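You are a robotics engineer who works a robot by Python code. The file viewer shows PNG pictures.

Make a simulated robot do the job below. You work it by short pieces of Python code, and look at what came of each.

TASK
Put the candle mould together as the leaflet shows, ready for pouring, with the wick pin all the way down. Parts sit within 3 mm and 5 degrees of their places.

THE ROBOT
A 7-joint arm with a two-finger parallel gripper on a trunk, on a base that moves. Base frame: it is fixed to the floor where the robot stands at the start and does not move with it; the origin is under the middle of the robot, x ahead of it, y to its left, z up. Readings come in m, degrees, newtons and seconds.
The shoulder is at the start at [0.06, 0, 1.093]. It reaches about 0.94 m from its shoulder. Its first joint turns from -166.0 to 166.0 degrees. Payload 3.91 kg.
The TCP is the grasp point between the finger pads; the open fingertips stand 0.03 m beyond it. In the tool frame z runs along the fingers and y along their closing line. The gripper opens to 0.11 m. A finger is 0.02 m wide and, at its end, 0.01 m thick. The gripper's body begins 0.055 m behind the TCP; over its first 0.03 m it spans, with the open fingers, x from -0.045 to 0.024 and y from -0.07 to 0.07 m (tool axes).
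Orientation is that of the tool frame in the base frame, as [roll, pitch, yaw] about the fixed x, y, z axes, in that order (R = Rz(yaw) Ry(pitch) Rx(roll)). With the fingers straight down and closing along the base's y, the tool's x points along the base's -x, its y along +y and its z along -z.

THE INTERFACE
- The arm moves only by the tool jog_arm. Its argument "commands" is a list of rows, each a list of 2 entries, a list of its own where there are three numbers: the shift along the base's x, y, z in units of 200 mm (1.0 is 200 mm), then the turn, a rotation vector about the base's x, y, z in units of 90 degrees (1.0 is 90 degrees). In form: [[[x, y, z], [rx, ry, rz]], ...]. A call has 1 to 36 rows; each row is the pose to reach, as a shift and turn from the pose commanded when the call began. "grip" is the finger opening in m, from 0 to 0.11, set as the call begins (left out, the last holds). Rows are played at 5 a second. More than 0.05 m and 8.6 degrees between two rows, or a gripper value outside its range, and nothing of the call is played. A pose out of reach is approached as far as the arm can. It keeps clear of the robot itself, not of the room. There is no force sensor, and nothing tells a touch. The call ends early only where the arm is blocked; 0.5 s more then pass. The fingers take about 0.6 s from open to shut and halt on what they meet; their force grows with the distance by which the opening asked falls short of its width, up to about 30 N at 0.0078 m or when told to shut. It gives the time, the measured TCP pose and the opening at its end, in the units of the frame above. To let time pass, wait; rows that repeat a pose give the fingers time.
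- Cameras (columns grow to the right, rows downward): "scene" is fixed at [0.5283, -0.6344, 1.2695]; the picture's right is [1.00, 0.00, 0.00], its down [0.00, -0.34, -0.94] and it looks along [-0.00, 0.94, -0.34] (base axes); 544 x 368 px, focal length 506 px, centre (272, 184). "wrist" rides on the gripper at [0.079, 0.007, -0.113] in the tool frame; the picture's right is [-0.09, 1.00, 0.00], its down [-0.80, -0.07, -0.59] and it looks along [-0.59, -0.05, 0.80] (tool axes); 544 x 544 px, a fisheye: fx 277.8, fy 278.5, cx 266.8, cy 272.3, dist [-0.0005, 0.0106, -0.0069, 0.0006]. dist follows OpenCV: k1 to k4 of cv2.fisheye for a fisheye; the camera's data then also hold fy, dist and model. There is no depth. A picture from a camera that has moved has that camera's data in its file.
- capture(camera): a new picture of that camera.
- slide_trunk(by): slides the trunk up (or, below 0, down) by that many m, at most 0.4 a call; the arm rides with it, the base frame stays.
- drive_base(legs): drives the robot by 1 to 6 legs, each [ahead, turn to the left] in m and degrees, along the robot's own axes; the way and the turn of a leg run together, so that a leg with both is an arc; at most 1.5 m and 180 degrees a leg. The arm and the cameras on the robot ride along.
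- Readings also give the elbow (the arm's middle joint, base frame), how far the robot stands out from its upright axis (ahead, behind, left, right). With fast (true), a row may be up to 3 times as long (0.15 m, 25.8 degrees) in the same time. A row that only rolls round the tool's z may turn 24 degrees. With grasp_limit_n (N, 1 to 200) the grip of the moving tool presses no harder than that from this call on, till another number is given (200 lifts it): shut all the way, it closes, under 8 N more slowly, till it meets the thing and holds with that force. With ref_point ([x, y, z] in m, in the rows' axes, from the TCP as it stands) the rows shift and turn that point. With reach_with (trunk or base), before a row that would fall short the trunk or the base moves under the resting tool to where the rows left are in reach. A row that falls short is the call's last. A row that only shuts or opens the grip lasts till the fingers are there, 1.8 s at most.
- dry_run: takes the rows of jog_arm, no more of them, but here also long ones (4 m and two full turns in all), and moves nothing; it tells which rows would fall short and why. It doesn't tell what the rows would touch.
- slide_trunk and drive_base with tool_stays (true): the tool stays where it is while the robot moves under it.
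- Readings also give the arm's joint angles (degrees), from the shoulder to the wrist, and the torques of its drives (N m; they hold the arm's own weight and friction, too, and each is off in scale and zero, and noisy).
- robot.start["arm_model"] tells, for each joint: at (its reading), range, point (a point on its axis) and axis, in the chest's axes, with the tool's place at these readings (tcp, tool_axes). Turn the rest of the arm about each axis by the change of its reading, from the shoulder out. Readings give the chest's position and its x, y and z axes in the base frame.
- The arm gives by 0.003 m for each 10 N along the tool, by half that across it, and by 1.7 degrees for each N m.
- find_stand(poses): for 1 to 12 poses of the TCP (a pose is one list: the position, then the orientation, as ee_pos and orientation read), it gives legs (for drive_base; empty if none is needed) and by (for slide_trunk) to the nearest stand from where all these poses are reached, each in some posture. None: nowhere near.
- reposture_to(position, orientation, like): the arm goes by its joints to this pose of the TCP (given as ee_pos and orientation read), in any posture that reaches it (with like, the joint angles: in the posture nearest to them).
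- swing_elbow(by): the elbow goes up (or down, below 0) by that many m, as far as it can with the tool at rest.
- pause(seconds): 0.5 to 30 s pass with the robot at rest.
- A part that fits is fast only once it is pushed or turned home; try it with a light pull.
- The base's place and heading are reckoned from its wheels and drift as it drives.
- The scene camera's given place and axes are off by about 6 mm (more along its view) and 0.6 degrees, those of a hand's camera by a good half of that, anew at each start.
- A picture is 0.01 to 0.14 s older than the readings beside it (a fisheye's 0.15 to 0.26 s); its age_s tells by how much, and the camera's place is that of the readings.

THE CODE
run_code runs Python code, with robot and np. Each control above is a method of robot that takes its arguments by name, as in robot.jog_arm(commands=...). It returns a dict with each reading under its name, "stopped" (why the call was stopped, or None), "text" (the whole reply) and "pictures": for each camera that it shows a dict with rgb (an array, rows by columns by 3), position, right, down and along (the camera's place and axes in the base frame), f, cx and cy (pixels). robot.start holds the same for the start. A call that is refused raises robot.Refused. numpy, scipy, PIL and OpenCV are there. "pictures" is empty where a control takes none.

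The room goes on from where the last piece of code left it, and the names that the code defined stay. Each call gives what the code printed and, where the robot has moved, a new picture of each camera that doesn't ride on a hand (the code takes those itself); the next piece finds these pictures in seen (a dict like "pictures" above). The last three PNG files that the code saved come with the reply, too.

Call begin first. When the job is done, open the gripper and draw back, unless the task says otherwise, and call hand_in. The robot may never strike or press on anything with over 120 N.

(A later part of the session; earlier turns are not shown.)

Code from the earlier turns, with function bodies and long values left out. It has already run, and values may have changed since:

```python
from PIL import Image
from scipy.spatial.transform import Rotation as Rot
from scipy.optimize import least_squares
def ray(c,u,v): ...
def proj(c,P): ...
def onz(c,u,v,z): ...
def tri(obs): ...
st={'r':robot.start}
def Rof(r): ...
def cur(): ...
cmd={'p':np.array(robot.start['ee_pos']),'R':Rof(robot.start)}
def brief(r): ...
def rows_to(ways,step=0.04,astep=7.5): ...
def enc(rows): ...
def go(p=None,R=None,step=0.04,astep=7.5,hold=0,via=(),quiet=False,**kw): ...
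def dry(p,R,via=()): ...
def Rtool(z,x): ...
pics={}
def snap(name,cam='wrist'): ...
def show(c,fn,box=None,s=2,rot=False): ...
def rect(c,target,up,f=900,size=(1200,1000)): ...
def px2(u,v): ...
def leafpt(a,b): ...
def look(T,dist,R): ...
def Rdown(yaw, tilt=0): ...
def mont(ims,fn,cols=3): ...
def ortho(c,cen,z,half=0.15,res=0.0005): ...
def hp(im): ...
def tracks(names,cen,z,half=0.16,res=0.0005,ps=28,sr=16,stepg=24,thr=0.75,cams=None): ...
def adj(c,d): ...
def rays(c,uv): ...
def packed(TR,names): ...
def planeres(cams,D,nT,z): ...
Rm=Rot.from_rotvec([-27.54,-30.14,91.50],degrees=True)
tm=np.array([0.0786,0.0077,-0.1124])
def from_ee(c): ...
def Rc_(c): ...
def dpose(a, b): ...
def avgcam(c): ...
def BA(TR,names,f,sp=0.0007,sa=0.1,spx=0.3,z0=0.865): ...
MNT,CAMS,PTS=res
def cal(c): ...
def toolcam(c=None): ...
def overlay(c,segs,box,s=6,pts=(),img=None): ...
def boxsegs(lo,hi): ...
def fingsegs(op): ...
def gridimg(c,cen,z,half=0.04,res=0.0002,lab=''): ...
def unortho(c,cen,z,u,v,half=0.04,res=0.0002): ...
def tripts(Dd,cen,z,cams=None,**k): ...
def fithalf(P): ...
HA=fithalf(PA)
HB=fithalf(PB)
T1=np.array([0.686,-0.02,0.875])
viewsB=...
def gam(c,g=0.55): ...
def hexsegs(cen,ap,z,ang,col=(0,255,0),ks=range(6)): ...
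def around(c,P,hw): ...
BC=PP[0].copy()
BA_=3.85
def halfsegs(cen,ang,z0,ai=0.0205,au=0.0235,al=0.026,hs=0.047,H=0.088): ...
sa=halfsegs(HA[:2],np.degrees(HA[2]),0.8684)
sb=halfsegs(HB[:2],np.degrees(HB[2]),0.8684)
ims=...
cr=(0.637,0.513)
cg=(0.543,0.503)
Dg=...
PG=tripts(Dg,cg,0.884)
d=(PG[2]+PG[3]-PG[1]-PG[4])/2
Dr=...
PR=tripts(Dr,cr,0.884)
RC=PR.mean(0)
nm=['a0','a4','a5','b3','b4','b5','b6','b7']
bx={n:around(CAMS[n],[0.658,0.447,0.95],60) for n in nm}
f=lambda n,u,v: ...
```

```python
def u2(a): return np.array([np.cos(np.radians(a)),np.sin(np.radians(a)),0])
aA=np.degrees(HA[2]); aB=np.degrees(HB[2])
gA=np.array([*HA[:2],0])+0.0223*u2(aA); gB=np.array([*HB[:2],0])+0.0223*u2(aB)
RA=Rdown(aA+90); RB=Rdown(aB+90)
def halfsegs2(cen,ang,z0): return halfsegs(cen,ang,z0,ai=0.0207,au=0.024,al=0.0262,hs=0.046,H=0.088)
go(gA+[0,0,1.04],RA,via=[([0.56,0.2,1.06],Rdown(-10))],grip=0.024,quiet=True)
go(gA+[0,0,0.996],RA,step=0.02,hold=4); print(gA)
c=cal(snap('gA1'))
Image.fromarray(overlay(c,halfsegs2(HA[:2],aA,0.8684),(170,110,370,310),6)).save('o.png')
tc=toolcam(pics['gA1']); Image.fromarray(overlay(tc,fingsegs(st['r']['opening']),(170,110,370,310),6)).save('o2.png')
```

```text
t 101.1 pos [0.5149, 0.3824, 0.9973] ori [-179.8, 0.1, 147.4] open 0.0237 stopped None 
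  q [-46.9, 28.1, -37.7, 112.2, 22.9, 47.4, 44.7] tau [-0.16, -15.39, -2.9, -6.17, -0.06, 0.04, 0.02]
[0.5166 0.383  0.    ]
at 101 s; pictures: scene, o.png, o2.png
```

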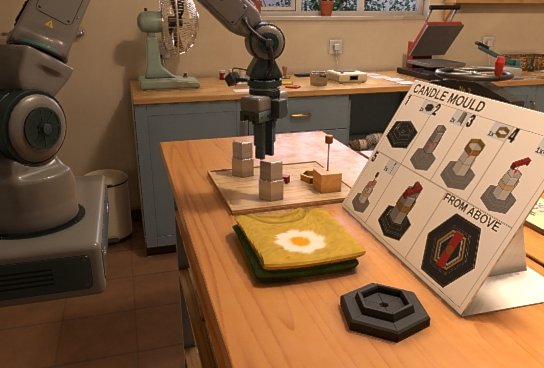

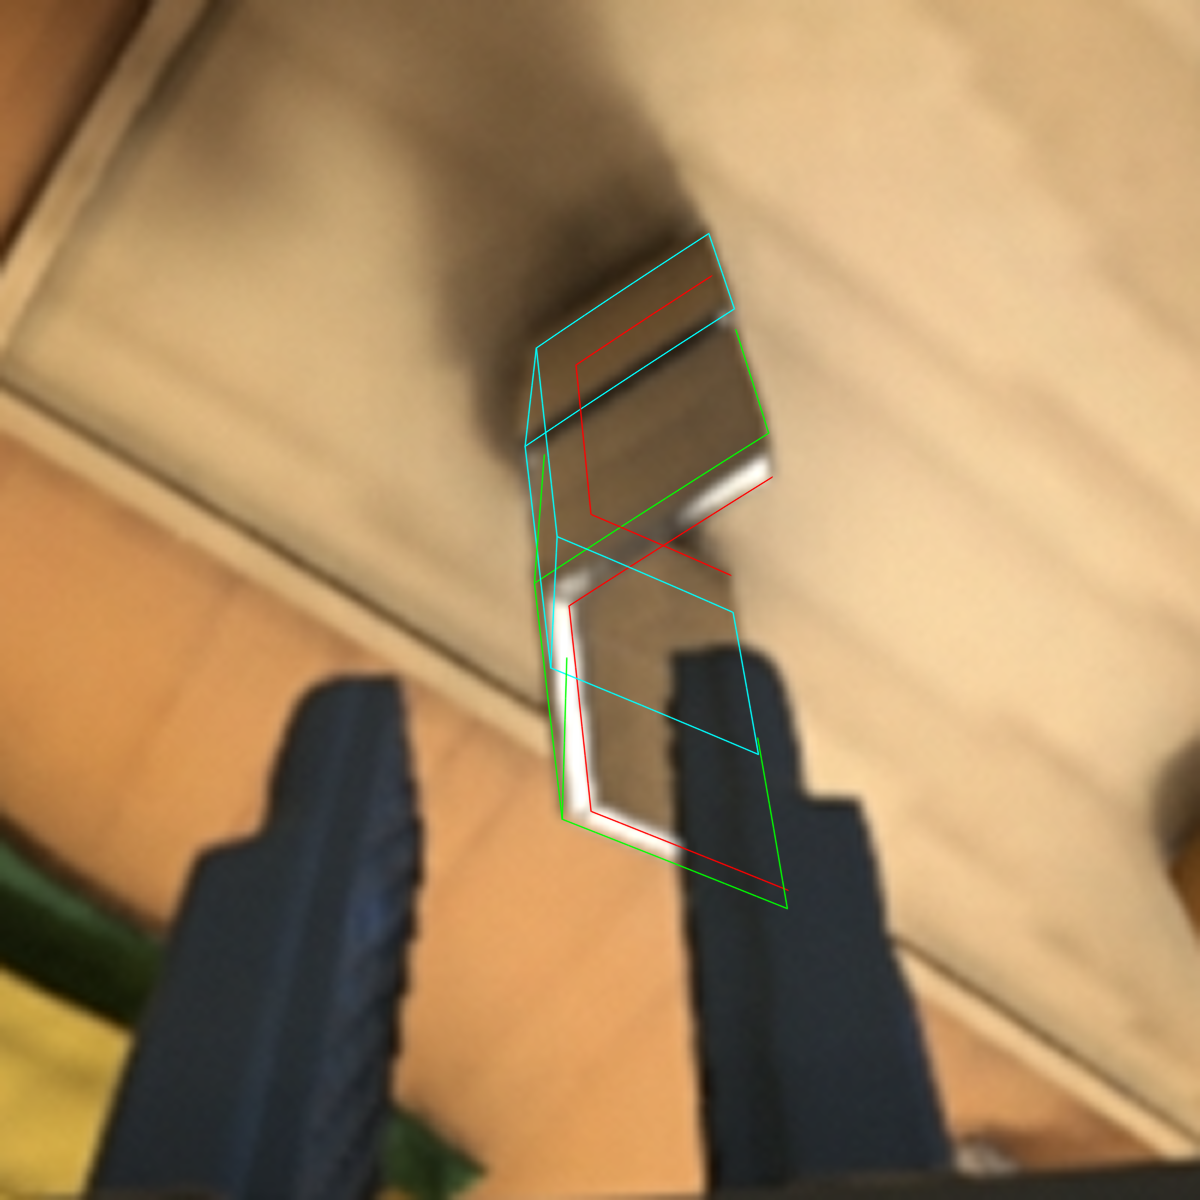

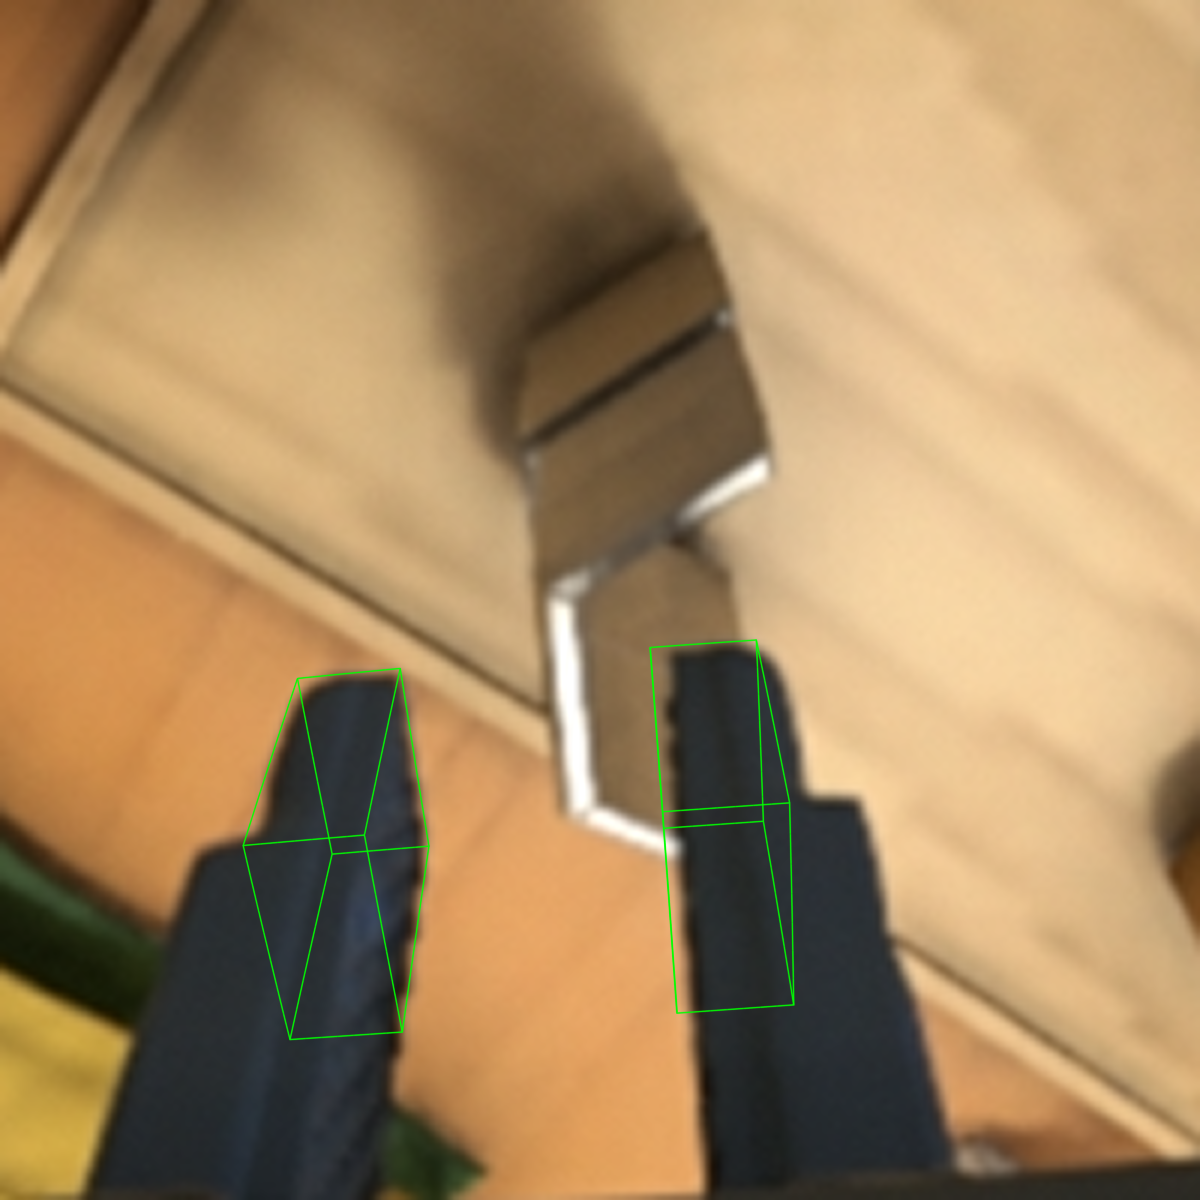

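```python
def toolpose(c):
    a=avgcam(c); R=Rot.from_matrix(Rc_(a))*Rm.inv(); return a['position']-R.apply(tm),R
def rep(c):
    p,R=toolpose(c); print('tool',p,'minus cmd mm',(p-cmd['p'])*1000,'rot err',(R*cmd['R'].inv()).as_rotvec(degrees=True)); return p,R
p,R=rep(pics['gA1'])
print('wall in tool',R.inv().apply(gA+[0,0,0.9564]-p)*1000)
for n in ['c0','c1','c2','c3','c7']:
    y,t,d=[v[1:] for v in viewsB if v[0]==n][0]; print(n,(toolpose(pics[n])[0]-look(T1,d,Rdown(y,t)))*1000)
go(gA+[0,0,0.975],RA,step=0.01,hold=4); c=snap('gA2'); p,R=rep(c); print('wall in tool',R.inv().apply(gA+[0,0,0.9564]-p)*1000)
Image.fromarray(overlay(cal(c),halfsegs2(HA[:2],aA,0.8684),(170,110,370,310),6)).save('o.png')
```

```text
tool [0.514  0.3816 0.9963] minus cmd mm [-2.5889 -1.3657  0.2927] rot err [-0.1591  0.0098 -0.2778]
wall in tool [-1.3911  2.6427 39.8883]
c0 [-2.0837 -0.083   1.0638]
c1 [-2.5083 -1.1451  0.8018]
c2 [-1.1436 -0.9019  0.5742]
c3 [-1.1884 -1.6304  0.0774]
c7 [ 0.0923 -0.2828  1.243 ]
t 102.6 pos [0.5162, 0.3834, 0.9753] ori [-179.8, 0.1, 147.4] open 0.0237 stopped None 
  q [-45.4, 30.3, -36.1, 112.9, 24.7, 44.8, 43.2] tau [-0.12, -16.13, -3.12, -5.77, -0.03, -0.02, 0.04]
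tool [0.5156 0.3824 0.9754] minus cmd mm [-1.0491 -0.5528  0.4369] rot err [-0.1514  0.0088 -0.2338]
wall in tool [-0.5621  1.0746 19.0352]
at 103 s; pictures: scene, o.png
```

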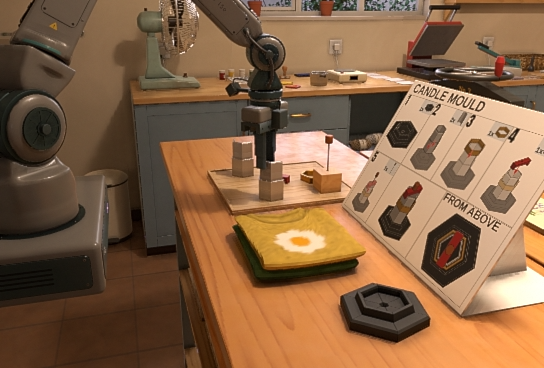

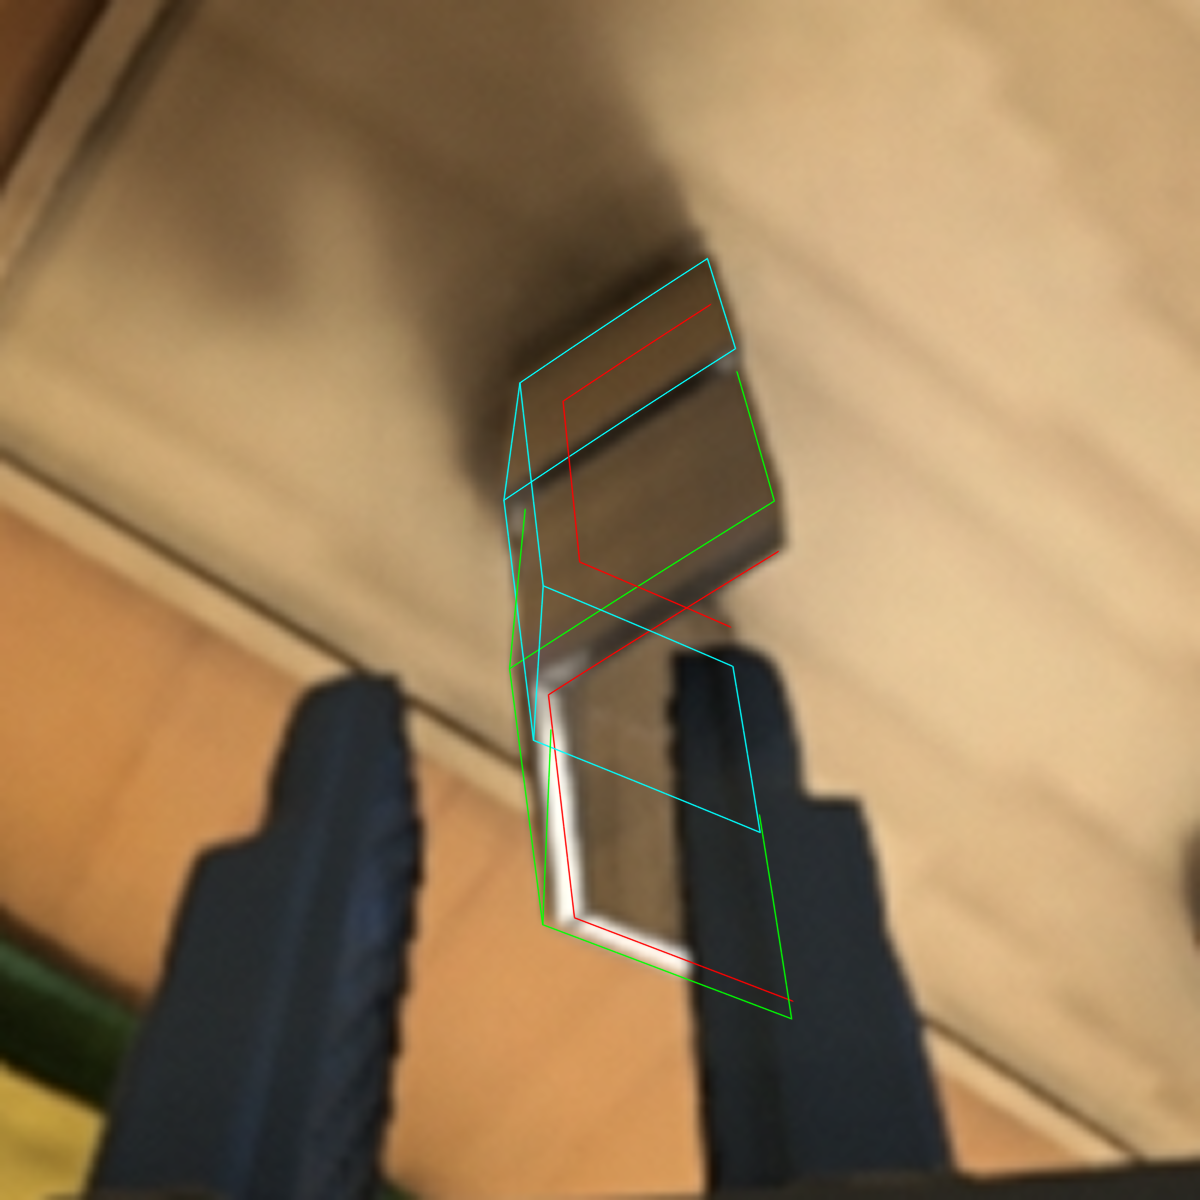

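```python
cmd['p']=cmd['p']+np.array([-0.0013,-0.0007,0.0006]); cmd['R']=Rot.from_rotvec([-0.1,0,-0.25],degrees=True)*cmd['R']
FY=0.0007
pg=gA+[0,0,0.9585]-RA.apply([0,FY,0])
go(pg,RA,step=0.008,hold=3); c=snap('gA3'); p,R=rep(c); print('wall in tool',R.inv().apply(gA+[0,0,0.9564]-p)*1000)
go(grip=0.010,hold=2); c2=snap('gA4')
mont([overlay(cal(x),halfsegs2(HA[:2],aA,0.8684),(190,130,340,320),6) for x in (c,c2)],'o.png',2)
```

```text
t 103.9 pos [0.5163, 0.3817, 0.9563] ori [179.8, 0.0, 147.9] open 0.0237 stopped None 
  q [-43.6, 31.8, -34.2, 113.7, 26.6, 42.4, 40.9] tau [-0.25, -16.36, -3.2, -5.69, -0.02, 0.01, 0.02]
tool [0.5168 0.3808 0.9571] minus cmd mm [ 0.5265 -1.6382 -1.3535] rot err [ 0.2065 -0.0067  0.2509]
wall in tool [1.3117 1.8061 0.7545]
t 104.9 pos [0.5163, 0.3818, 0.9562] ori [179.8, 0.0, 147.9] open 0.0096 stopped None 
  q [-43.6, 31.8, -34.2, 113.7, 26.6, 42.4, 41.0] tau [0.06, -16.0, -2.9, -5.83, -0.06, 0.04, -0.01]
at 105 s; pictures: scene, o.png
```

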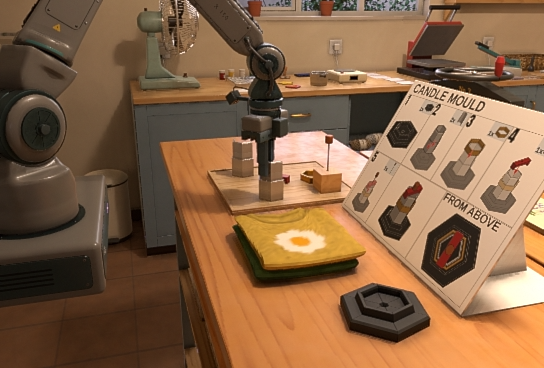

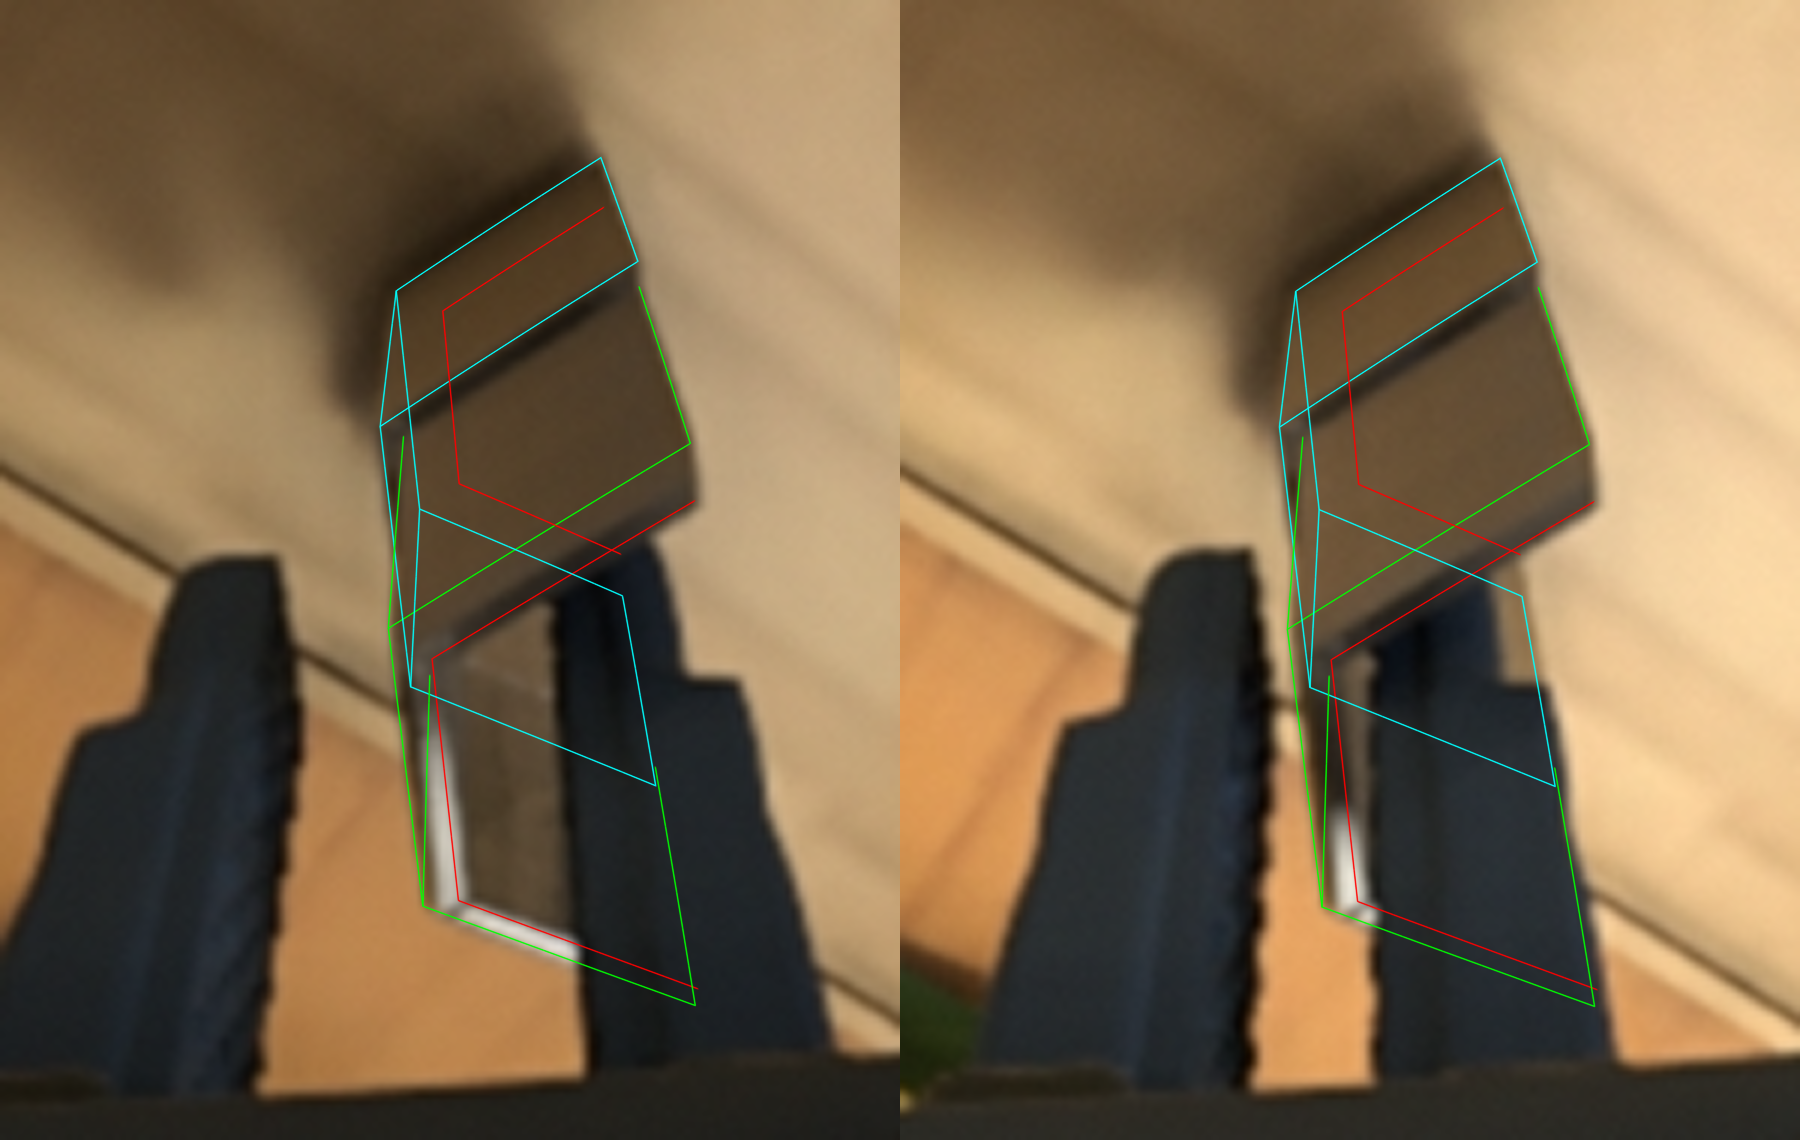

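```python
go(cmd['p']+RA.apply([0,0.001,0]),hold=2); c0=snap('gA5')
go(grip=0.0,hold=5); c1=snap('gA6'); rep(c1)
go(cmd['p']+[0,0,0.03],step=0.008,hold=2); c2=snap('gA7')
sg=halfsegs2(HA[:2],aA,0.8684)
mont([overlay(cal(c0),sg,(200,130,330,320),5),overlay(cal(c1),sg,(200,130,330,320),5),overlay(cal(c1),sg,(200,130,330,320),5,img=c2['rgb'])],'o.png',3)
```

```text
t 105.6 pos [0.5182, 0.3831, 0.9578] ori [179.8, 0.0, 147.9] open 0.0096 stopped None 
  q [-43.6, 31.9, -34.2, 113.4, 26.6, 42.5, 41.0] tau [0.01, -16.44, -2.66, -5.69, 0.03, -0.05, -0.04]
t 107.2 pos [0.5182, 0.3831, 0.9577] ori [179.9, 0.0, 147.9] open 0.0035 stopped None 
  q [-43.6, 32.0, -34.2, 113.3, 26.5, 42.5, 41.1] tau [-0.29, -16.28, -2.75, -5.92, 0.07, -0.03, 0.02]
tool [0.5178 0.3818 0.9575] minus cmd mm [ 0.9867 -1.4655 -1.0433] rot err [ 0.1206 -0.0016  0.2539]
t 108.5 pos [0.5168, 0.384, 0.9869] ori [179.9, 0.0, 147.9] open 0.0035 stopped None 
  q [-45.4, 28.9, -36.1, 112.3, 23.7, 46.2, 43.5] tau [-0.14, -15.69, -2.81, -6.41, 0.05, 0.01, 0.02]
at 109 s; pictures: scene, o.png
```

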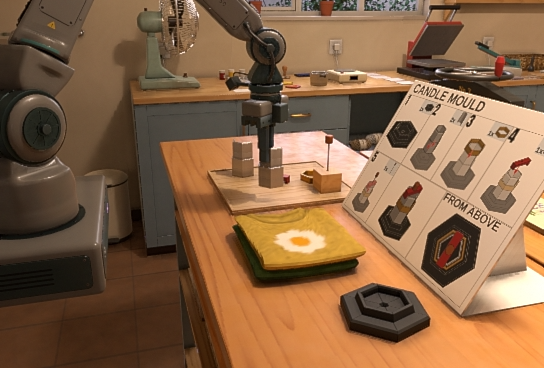

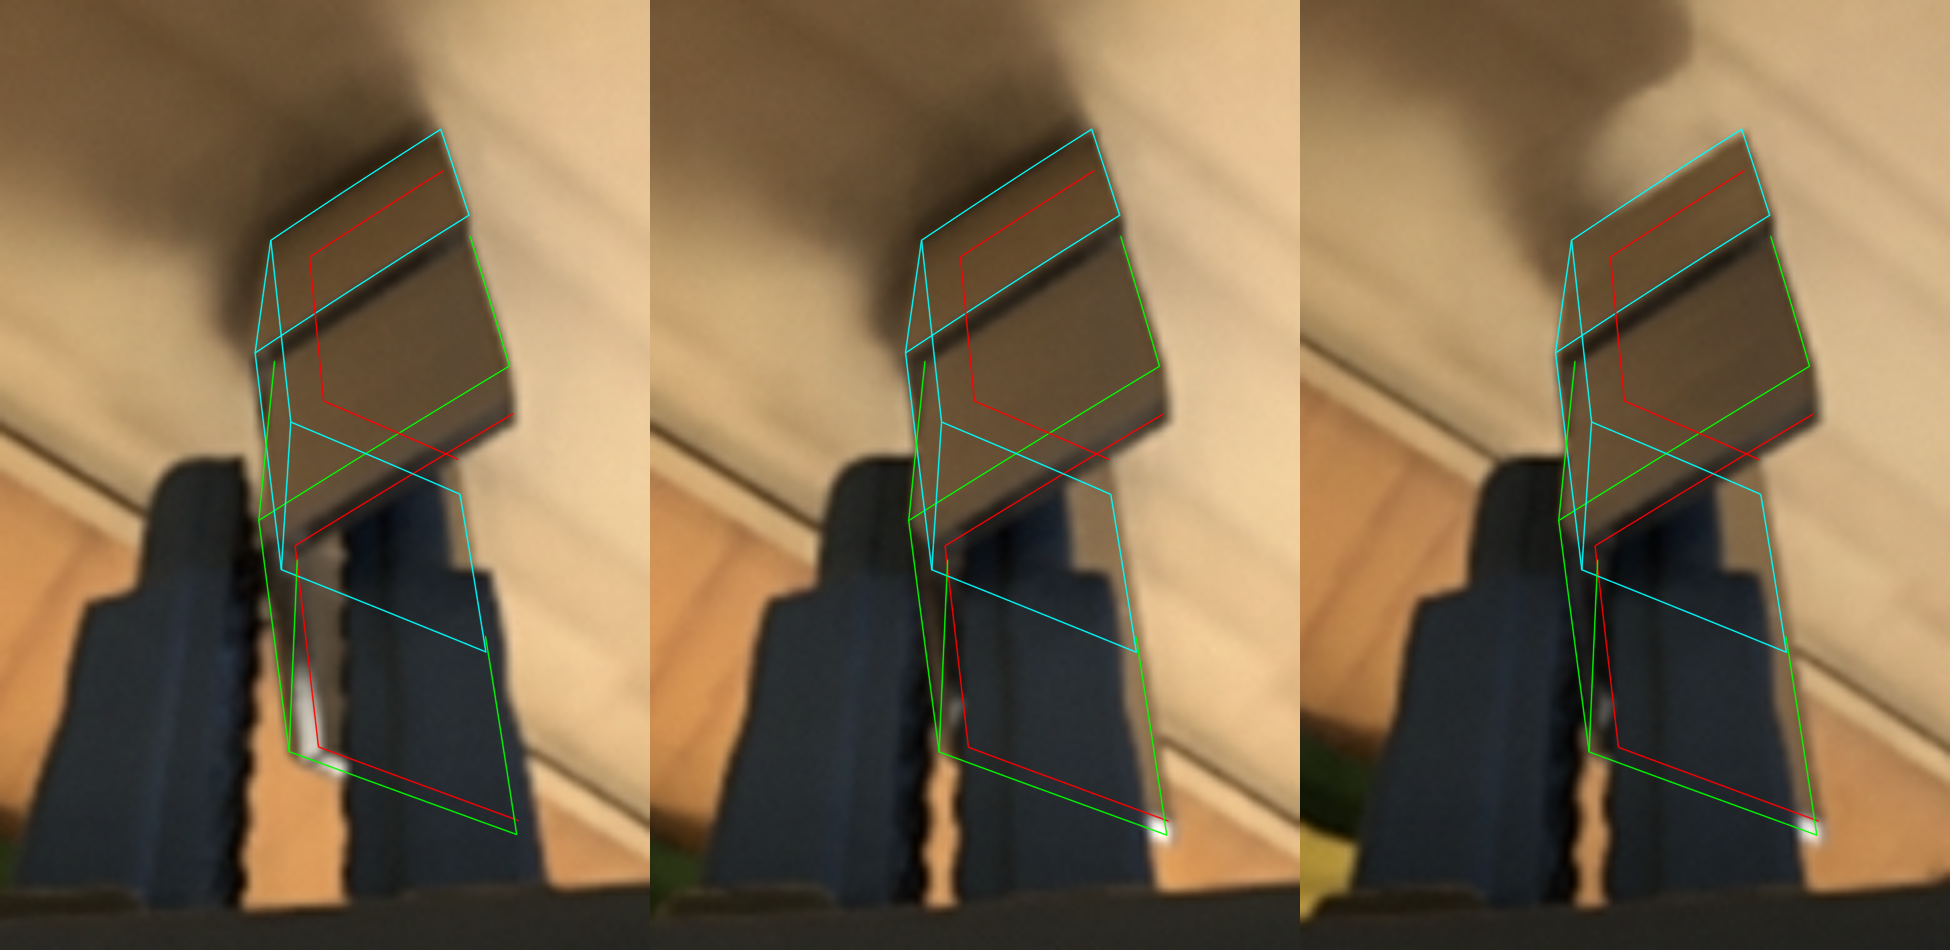

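```python
from scipy.ndimage import map_coordinates
def edgepts(c,segs,sr=4,n=12,sign=None,chan=None,minmag=6):
    g=(c['rgb'].astype(np.float32).mean(2) if chan is None else chan(c['rgb'].astype(np.float32))); out=[]
    for k,sg in enumerate(segs):
        a,b=np.array(sg[0]),np.array(sg[1])
        for t in np.linspace(0.12,0.88,n):
            P=a+(b-a)*t; q=proj(c,P); d=proj(c,P+(b-a)*0.01)-q; d/=np.linalg.norm(d); nn=np.array([-d[1],d[0]])
            if sign is not None and (q-proj(c,sign))@nn<0: nn=-nn
            s=np.arange(-sr-1,sr+1.01,0.25); prof=np.mean([map_coordinates(g,[q[1]+s*nn[1]+o*d[1],q[0]+s*nn[0]+o*d[0]],order=1) for o in(-1,0,1)],0)
            gr=(prof[8:]-prof[:-8])/2; ss=s[4:-4]; m=gr if sign is not None else np.abs(gr); i=np.argmax(m)
            if m[i]<minmag or i in(0,len(m)-1): continue
            w=np.clip(m-0.6*m[i],0,None)*(np.abs(ss-ss[i])<1.6); off=(w@ss)/w.sum()
            out.append((k,t,q+off*nn,nn))
    return out
def fitsegs(c,mk,x0,sign=None,srs=(5,2.5),chan=None,minmag=6,n=12):
    x=np.array(x0,float)
    for sr in srs:
        E=edgepts(c,mk(x),sr,n=n,sign=None if sign is None else sign(x),chan=chan,minmag=minmag)
        def f(x):
            S=mk(x); return np.array([(proj(c,np.array(S[k][0])*(1-t)+np.array(S[k][1])*t)-q)@nn for k,t,q,nn in E])
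        s=least_squares(f,x,loss='cauchy',f_scale=0.3,x_scale='jac'); x=s.x
    return x,len(E),np.median(np.abs(s.fun))
def basesil(c,x,ap=0.0542):
    S=[]
    for k in range(6):
        out=(c['position'][:2]-x[:2])@u2(x[2]+60*k)[:2]>ap
        S+=hexsegs(x[:2],ap,(0.8625 if out else 0.874)+(x[3] if len(x)>3 else 0),x[2],ks=[k])
    return S
redch=lambda im: np.log(im[...,0]+5)*60
def fitbase(c,dz=False,x0=None):
    x0=[BC[0],BC[1],BA_] if x0 is None else list(x0)
    return fitsegs(c,lambda x:basesil(c,x),x0+([0.] if dz else []),sign=lambda x:[x[0],x[1],0.874],minmag=15,chan=lambda im:im[...,0])
for v in viewsB: print(v[0],fitbase(CAMS[v[0]]),fitbase(CAMS[v[0]],True))
p6,R6=toolpose(pics['gA6']); hA=R6.inv().apply(np.array([*HA[:2],0.8684])-p6)+[-0.0006,0,0]; print('hex centre bottom in tool',hA)
RP=Rdown(BA_-90)
tgt=np.array([BC[0],BC[1],0.897])-RP.apply(hA)
go([tgt[0],tgt[1],1.04],RP,via=[([0.52,0.37,1.06],RA),([0.60,0.1,1.06],Rdown(-60))],quiet=True)
go(tgt,RP,step=0.015,hold=4); c=snap('pA1'); rep(c)
cc=cal(c); xb,ne,er=fitbase(cc); print(xb,ne,er)
Image.fromarray(overlay(gam(cc,0.7),basesil(cc,xb)+hexsegs(xb,0.0267,BC[2],xb[2],(255,255,0)),(170,90,390,320),5)).save('o.png')
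```

```text
c0 (array([ 0.6837, -0.0372,  4.0507]), 45, np.float64(0.18928452399979462)) (array([ 0.6823, -0.0372,  3.9746,  0.0025]), 45, np.float64(0.056963498512837586))
c1 (array([ 0.6826, -0.0362,  4.0153]), 49, np.float64(0.5430920934575257)) (array([ 0.6817, -0.0361,  4.009 ,  0.0021]), 49, np.float64(0.0486971906222544))
c2 (array([ 0.6836, -0.037 ,  3.8131]), 66, np.float64(0.4557104685215763)) (array([ 0.6831, -0.0367,  4.0395,  0.002 ]), 66, np.float64(0.07441291272527925))
c3 (array([ 0.6835, -0.0377,  3.9392]), 72, np.float64(0.463053719773435)) (array([ 0.6833, -0.0375,  3.8948,  0.0018]), 72, np.float64(0.05939460331503029))
c4 (array([ 0.6836, -0.037 ,  3.7861]), 56, np.float64(0.6716953210127745)) (array([ 0.6813, -0.036 ,  3.7895,  0.0022]), 56, np.float64(0.13520940703630052))
c5 (array([ 0.6832, -0.0368,  3.8114]), 48, np.float64(0.08878679409057857)) (array([ 0.6818, -0.0372,  3.7826,  0.001 ]), 48, np.float64(0.10521249802466139))
c6 (array([ 0.6829, -0.0364,  3.7577]), 50, np.float64(0.1913289767738816)) (array([ 0.6823, -0.0373,  3.9696,  0.0016]), 50, np.float64(0.05096890965467782))
c7 (array([ 0.6829, -0.037 ,  3.9047]), 50, np.float64(0.2742808970871183)) (array([ 0.6826, -0.0377,  3.9785,  0.002 ]), 50, np.float64(0.06007835677560312))
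hex centre bottom in tool [0.0008 0.0226 0.0891]
t 113.6 pos [0.6602, -0.0392, 0.9856] ori [-180.0, -0.1, 93.8] open 0.0035 stopped None 
  q [3.2, 46.7, -48.2, 89.8, 38.3, 61.2, 40.2] tau [0.43, -19.89, -5.27, -6.2, 0.08, -0.07, -0.04]
tool [ 0.6601 -0.0393  0.9857] minus cmd mm [-0.2978  0.1437 -0.4058] rot err [ 0.0549  0.0054 -0.0031]
[ 0.6834 -0.0364  3.9707] 52 0.3170303541443618
at 114 s; pictures: scene, o.png
```

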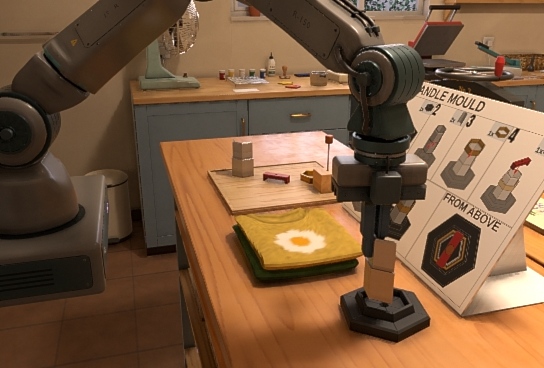

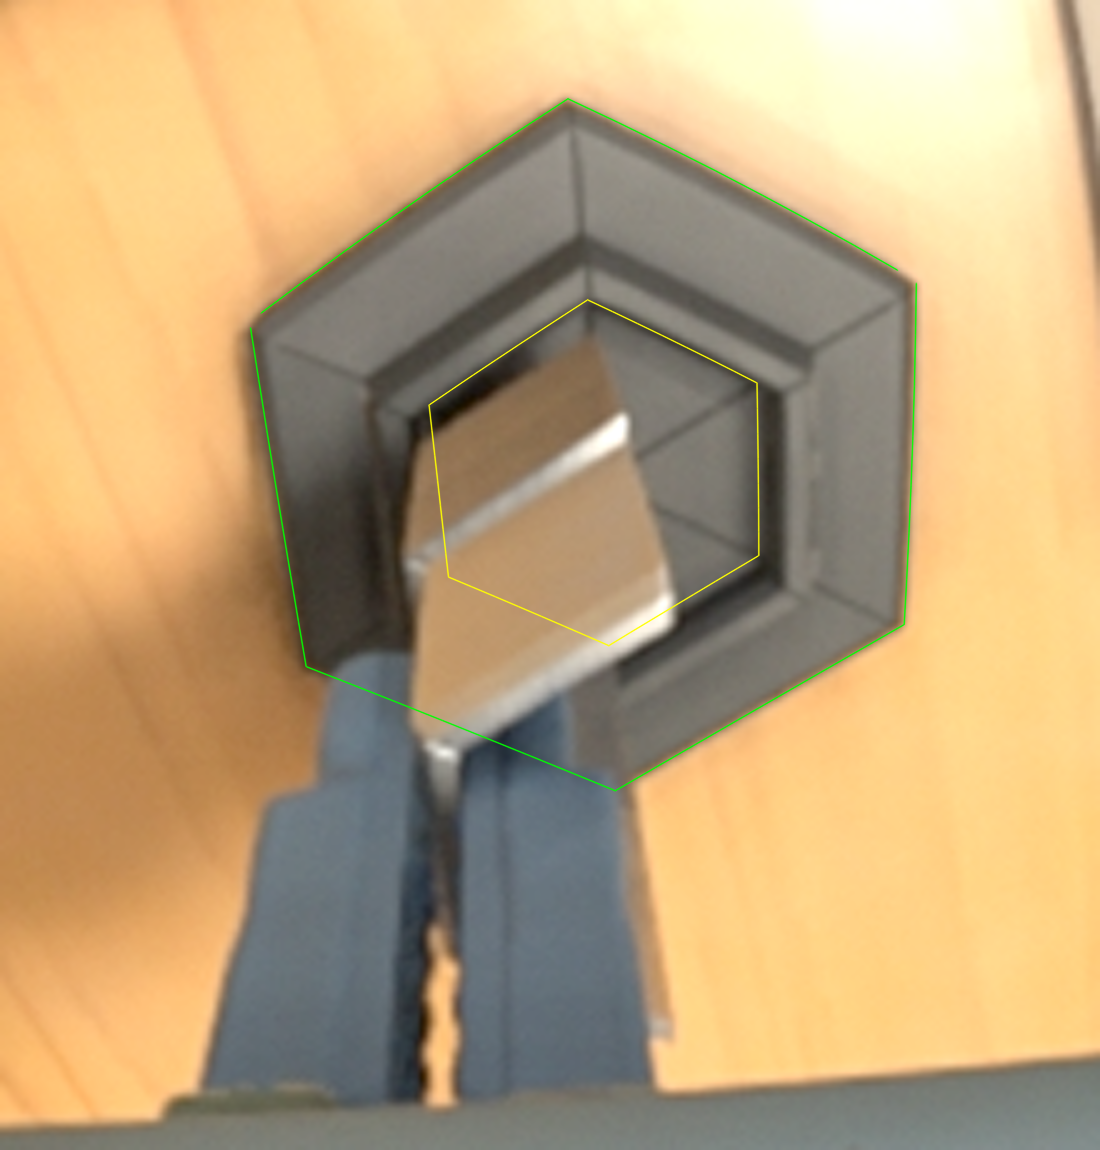

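```python
out=[]
for v in viewsB:
    c=CAMS[v[0]]; x,ne,er=fitsegs(c,lambda x:basesil(c,x[:3],x[3]),[BC[0],BC[1],BA_,0.0545],sign=lambda x:[x[0],x[1],0.874],minmag=15,chan=lambda im:im[...,0]); out.append(x); print(v[0],x,er)
out=np.array(out); print(out.mean(0)); APB=out[:,3].mean(); BC[:2]=out[:,:2].mean(0); BA_=out[:,2].mean()
def fitbase(c,dz=False,x0=None):
    x0=[BC[0],BC[1],BA_] if x0 is None else list(x0)
    return fitsegs(c,lambda x:basesil(c,x,APB),x0+([0.] if dz else []),sign=lambda x:[x[0],x[1],0.874],minmag=15,chan=lambda im:im[...,0])
def xf(segs,p,R): return [(p+R.apply(s[0]),p+R.apply(s[1]),*s[2:]) for s in segs]
def heldsegs(h,p,R): # half held with tool y inward
    S=halfsegs2((0,0),90,0); S=[(np.array(s[0])*[1,-1,-1]+h,np.array(s[1])*[1,-1,-1]+h,s[2]) for s in S]; return xf(S,p,R)
def chk(nm,h,box=(200,110,350,320),draw=True):
    c=snap(nm); p,R=toolpose(c); cc=cal(c); xb,ne,er=fitbase(cc); xz=fitbase(cc,True)[0]
    q=p+R.apply(h); yaw=np.degrees(np.arctan2(*R.apply([0,1,0])[[1,0]]))
    print(nm,'part-base mm',(q[:2]-xb[:2])*1000,'(with dz',(q[:2]-xz[:2])*1000,xz[3]*1000,') z above floor',(q[2]-BC[2])*1000,'dyaw',(yaw-xb[2]+30)%60-30,'base',xb,ne,round(er,2),'tool-cmd',(p-cmd['p'])*1000)
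    return cc,p,R,xb,q[:2]-xb[:2]
tgt=np.array([BC[0],BC[1],0.890])-RP.apply(hA)
go(tgt,RP,step=0.004,hold=3)
cc,p,R,xb,e=chk('pA2',hA)
mont([overlay(gam(cc,0.7),heldsegs(hA,p,R)+hexsegs(xb,0.0291,0.8872,xb[2],(255,255,0)),(200,130,350,320),6),overlay(gam(cc,0.7),[],(200,130,350,320),6)],'o.png',2)
```

```text
c0 [ 0.6829 -0.0373  3.9496  0.0548] 0.06443223964503401
c1 [ 0.6821 -0.0366  4.0096  0.0548] 0.04827024947629676
c2 [ 0.6832 -0.0373  4.0396  0.0547] 0.07412345410917875
c3 [ 0.683  -0.038   3.8945  0.0547] 0.0592065423462156
c4 [ 0.6829 -0.0372  3.7499  0.0549] 0.12580303008789914
c5 [ 0.6827 -0.0368  3.7826  0.0546] 0.10548017559545719
c6 [ 0.6825 -0.0368  3.9697  0.0546] 0.050913521545577184
c7 [ 0.6824 -0.0374  3.9792  0.0547] 0.061556511676438934
[ 0.6827 -0.0372  3.9219  0.0547]
t 114.7 pos [0.6607, -0.04, 0.979] ori [-180.0, -0.1, 93.8] open 0.0035 stopped None 
  q [3.4, 47.2, -47.7, 90.0, 38.7, 60.5, 39.9] tau [-0.15, -20.83, -5.96, -6.32, -0.03, -0.02, 0.02]
pA2 part-base mm [-0.3887  0.0146] (with dz [-0.337  -0.0241] 0.2230720803349642 ) z above floor 13.641762636212862 dyaw -0.08670286691431528 base [ 0.6838 -0.0374  3.8976] 53 0.05 tool-cmd [ 0.6475 -0.4339  0.3557]
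at 115 s; pictures: scene, o.png
```

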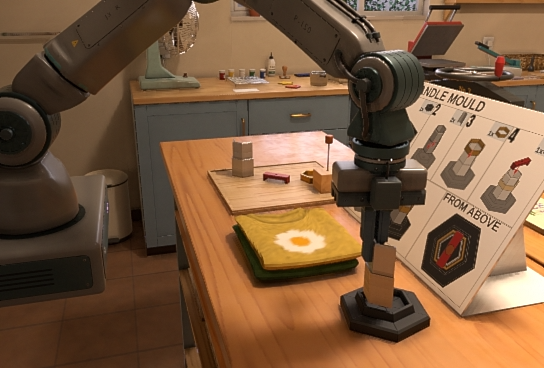

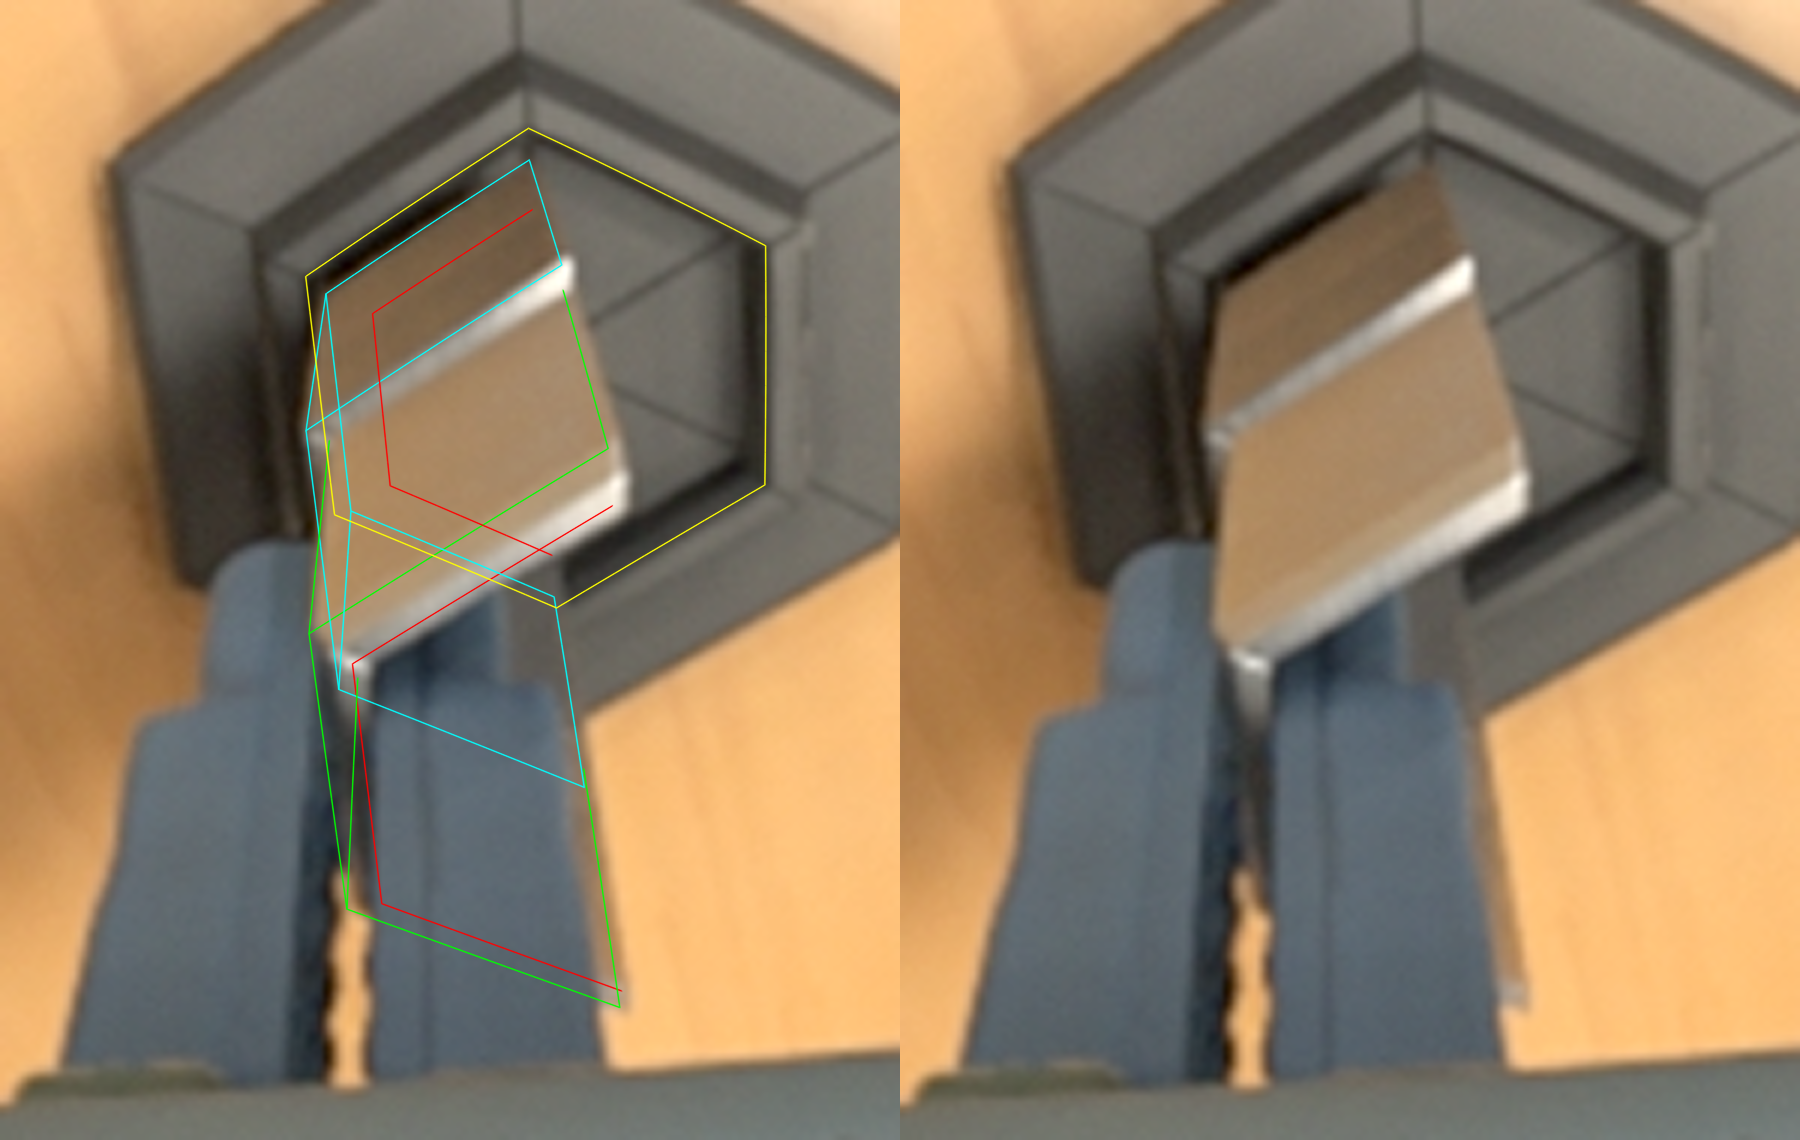

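```python
ims=[]
for i,z in enumerate([0.883,0.8785,0.8760]):
    tgt=np.array([BC[0],BC[1],z])-RP.apply(hA)
    go(tgt,RP,step=0.002,hold=3)
    cc,p,R,xb,e=chk('pA3%d'%i,hA)
    ims.append(overlay(gam(cc,0.7),heldsegs(hA,p,R)[:12]+hexsegs(xb,0.0291,0.8872,xb[2],(255,255,0)),(200,130,330,320),5))
mont(ims,'o.png',3)
```

```text
t 116.2 pos [0.6608, -0.0387, 0.9709] ori [-180.0, -0.1, 93.8] open 0.0035 stopped None 
  q [3.6, 47.8, -47.3, 90.2, 39.1, 59.7, 39.7] tau [-0.35, -20.96, -5.96, -6.0, -0.04, 0.02, 0.01]
pA30 part-base mm [ 0.2326 -0.0881] (with dz [0.0127 0.0176] -0.8990621173752803 ) z above floor 5.39226580770924 dyaw -0.12929102317412955 base [ 0.6828 -0.0373  3.9641] 52 0.18 tool-cmd [ 0.3453 -0.4082 -0.8763]
t 117.5 pos [0.6608, -0.0405, 0.9678] ori [-180.0, -0.1, 93.8] open 0.0035 stopped None 
  q [3.8, 48.1, -46.9, 90.5, 39.4, 59.2, 39.4] tau [-0.42, -21.11, -5.52, -6.19, 0.0, -0.06, 0.0]
pA31 part-base mm [-0.5187 -0.3275] (with dz [-0.3248 -0.4309] 0.7254381518289851 ) z above floor 1.8787469236483112 dyaw -0.12276301898655717 base [ 0.6833 -0.0376  3.953 ] 52 0.14 tool-cmd [ 0.0416 -0.7846  0.1124]
t 118.6 pos [0.6603, -0.0403, 0.9648] ori [-180.0, -0.2, 93.9] open 0.0035 stopped None 
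  q [3.9, 48.2, -46.8, 90.5, 39.5, 59.1, 39.4] tau [-0.32, -20.3, -5.39, -6.03, -0.01, -0.06, 0.04]
pA32 part-base mm [-0.2132 -0.4036] (with dz [-0.372 -0.314] -0.6539433009358482 ) z above floor -0.9102248826264869 dyaw -0.09530565116403267 base [ 0.683  -0.0376  3.9536] 52 0.12 tool-cmd [ 0.0703 -1.0859 -0.1925]
at 119 s; pictures: scene, o.png
```

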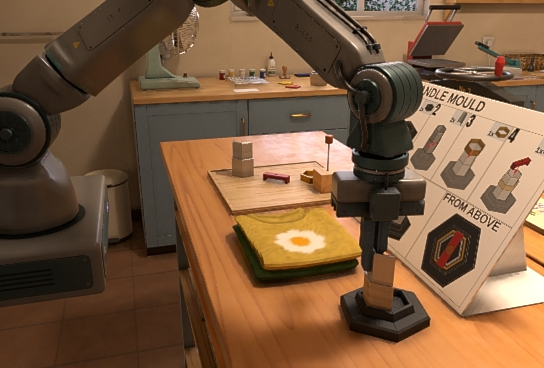

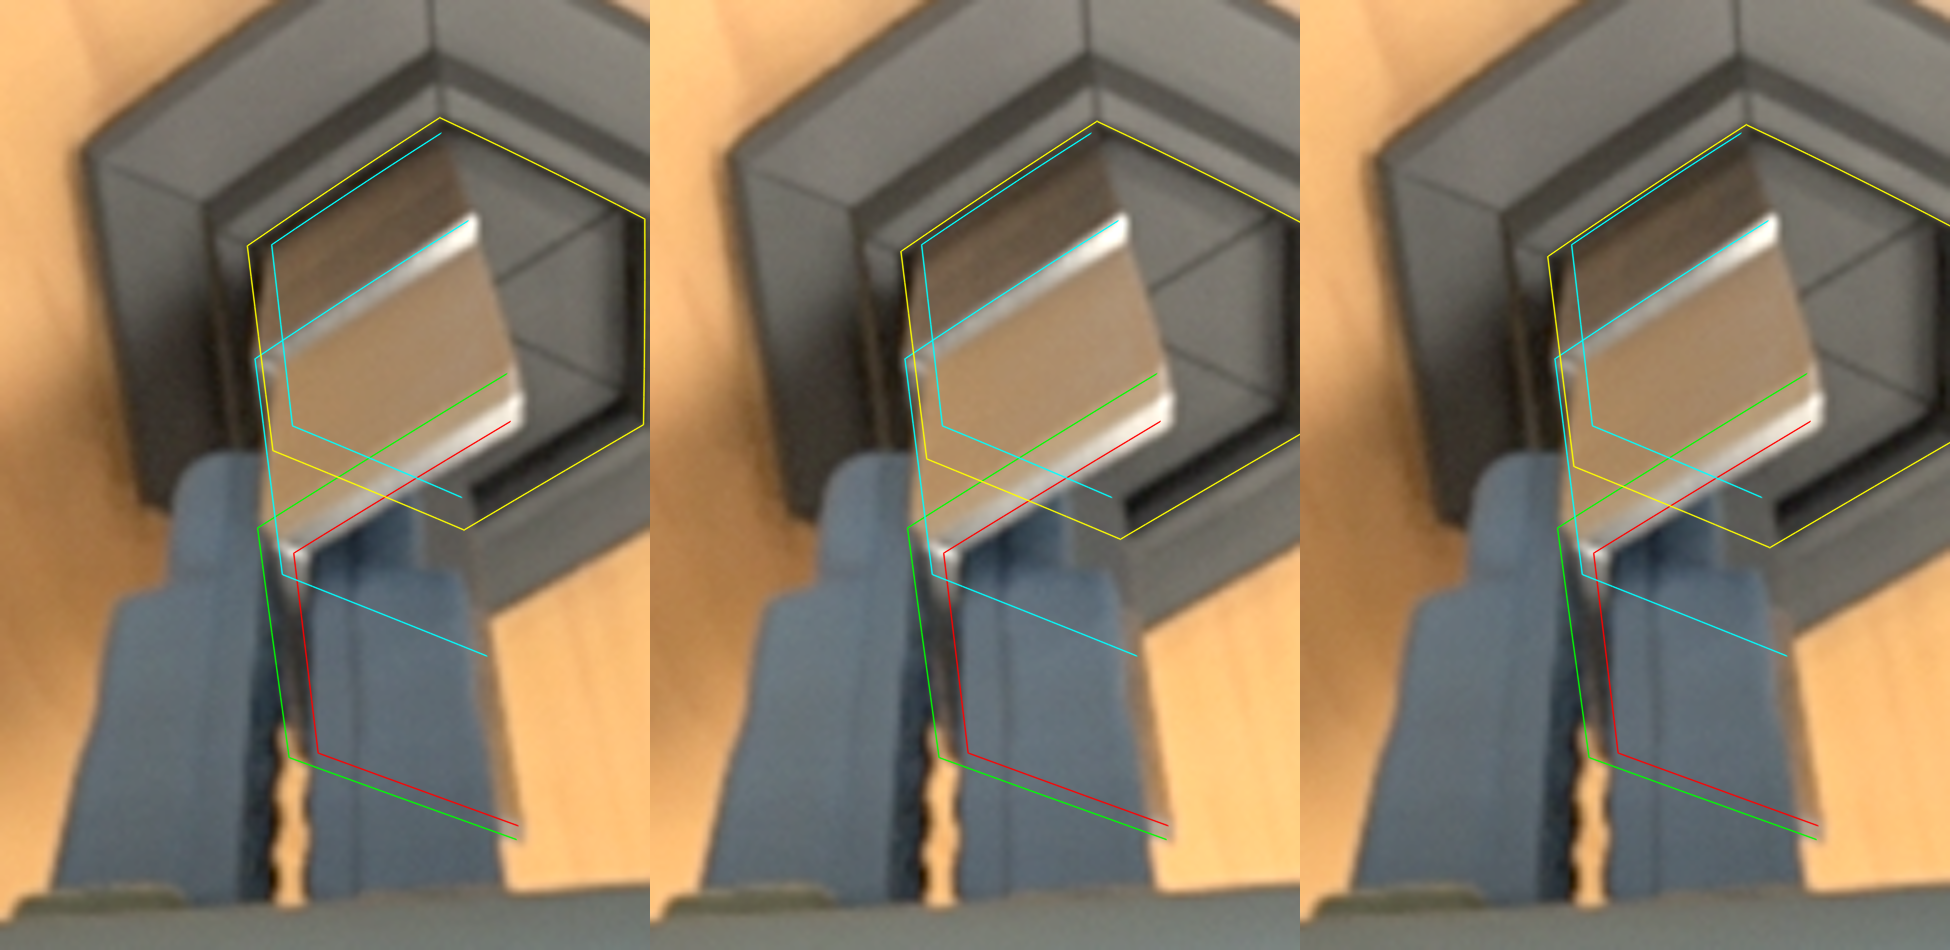

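```python
go(grip=0.016,hold=4); c1=snap('rA1')
go(cmd['p']+[0,0,0.045],step=0.008,hold=2); c2=snap('rA2')
ims=[]
for c in (c1,c2):
    cc=cal(c); xb,_,_=fitbase(cc); print(xb)
    ims.append(overlay(gam(cc,0.7),halfsegs2(xb[:2],xb[2]+180,BC[2]),(190,100,350,320),5))
mont(ims,'o.png',2)
```

```text
t 120.0 pos [0.6604, -0.0403, 0.9647] ori [-180.0, -0.1, 93.9] open 0.0154 stopped None 
  q [3.9, 48.2, -46.8, 90.5, 39.5, 59.0, 39.4] tau [-0.31, -20.11, -5.57, -5.8, -0.03, -0.02, 0.04]
t 121.7 pos [0.6608, -0.0406, 1.0109] ori [-180.0, -0.1, 93.9] open 0.0154 stopped None 
  q [3.0, 44.7, -48.8, 88.7, 36.4, 63.6, 41.3] tau [0.46, -19.16, -5.3, -6.27, 0.03, -0.01, -0.01]
[ 0.683  -0.0377  3.9916]
[ 0.6837 -0.0377  3.8745]
at 122 s; pictures: scene, o.png
```

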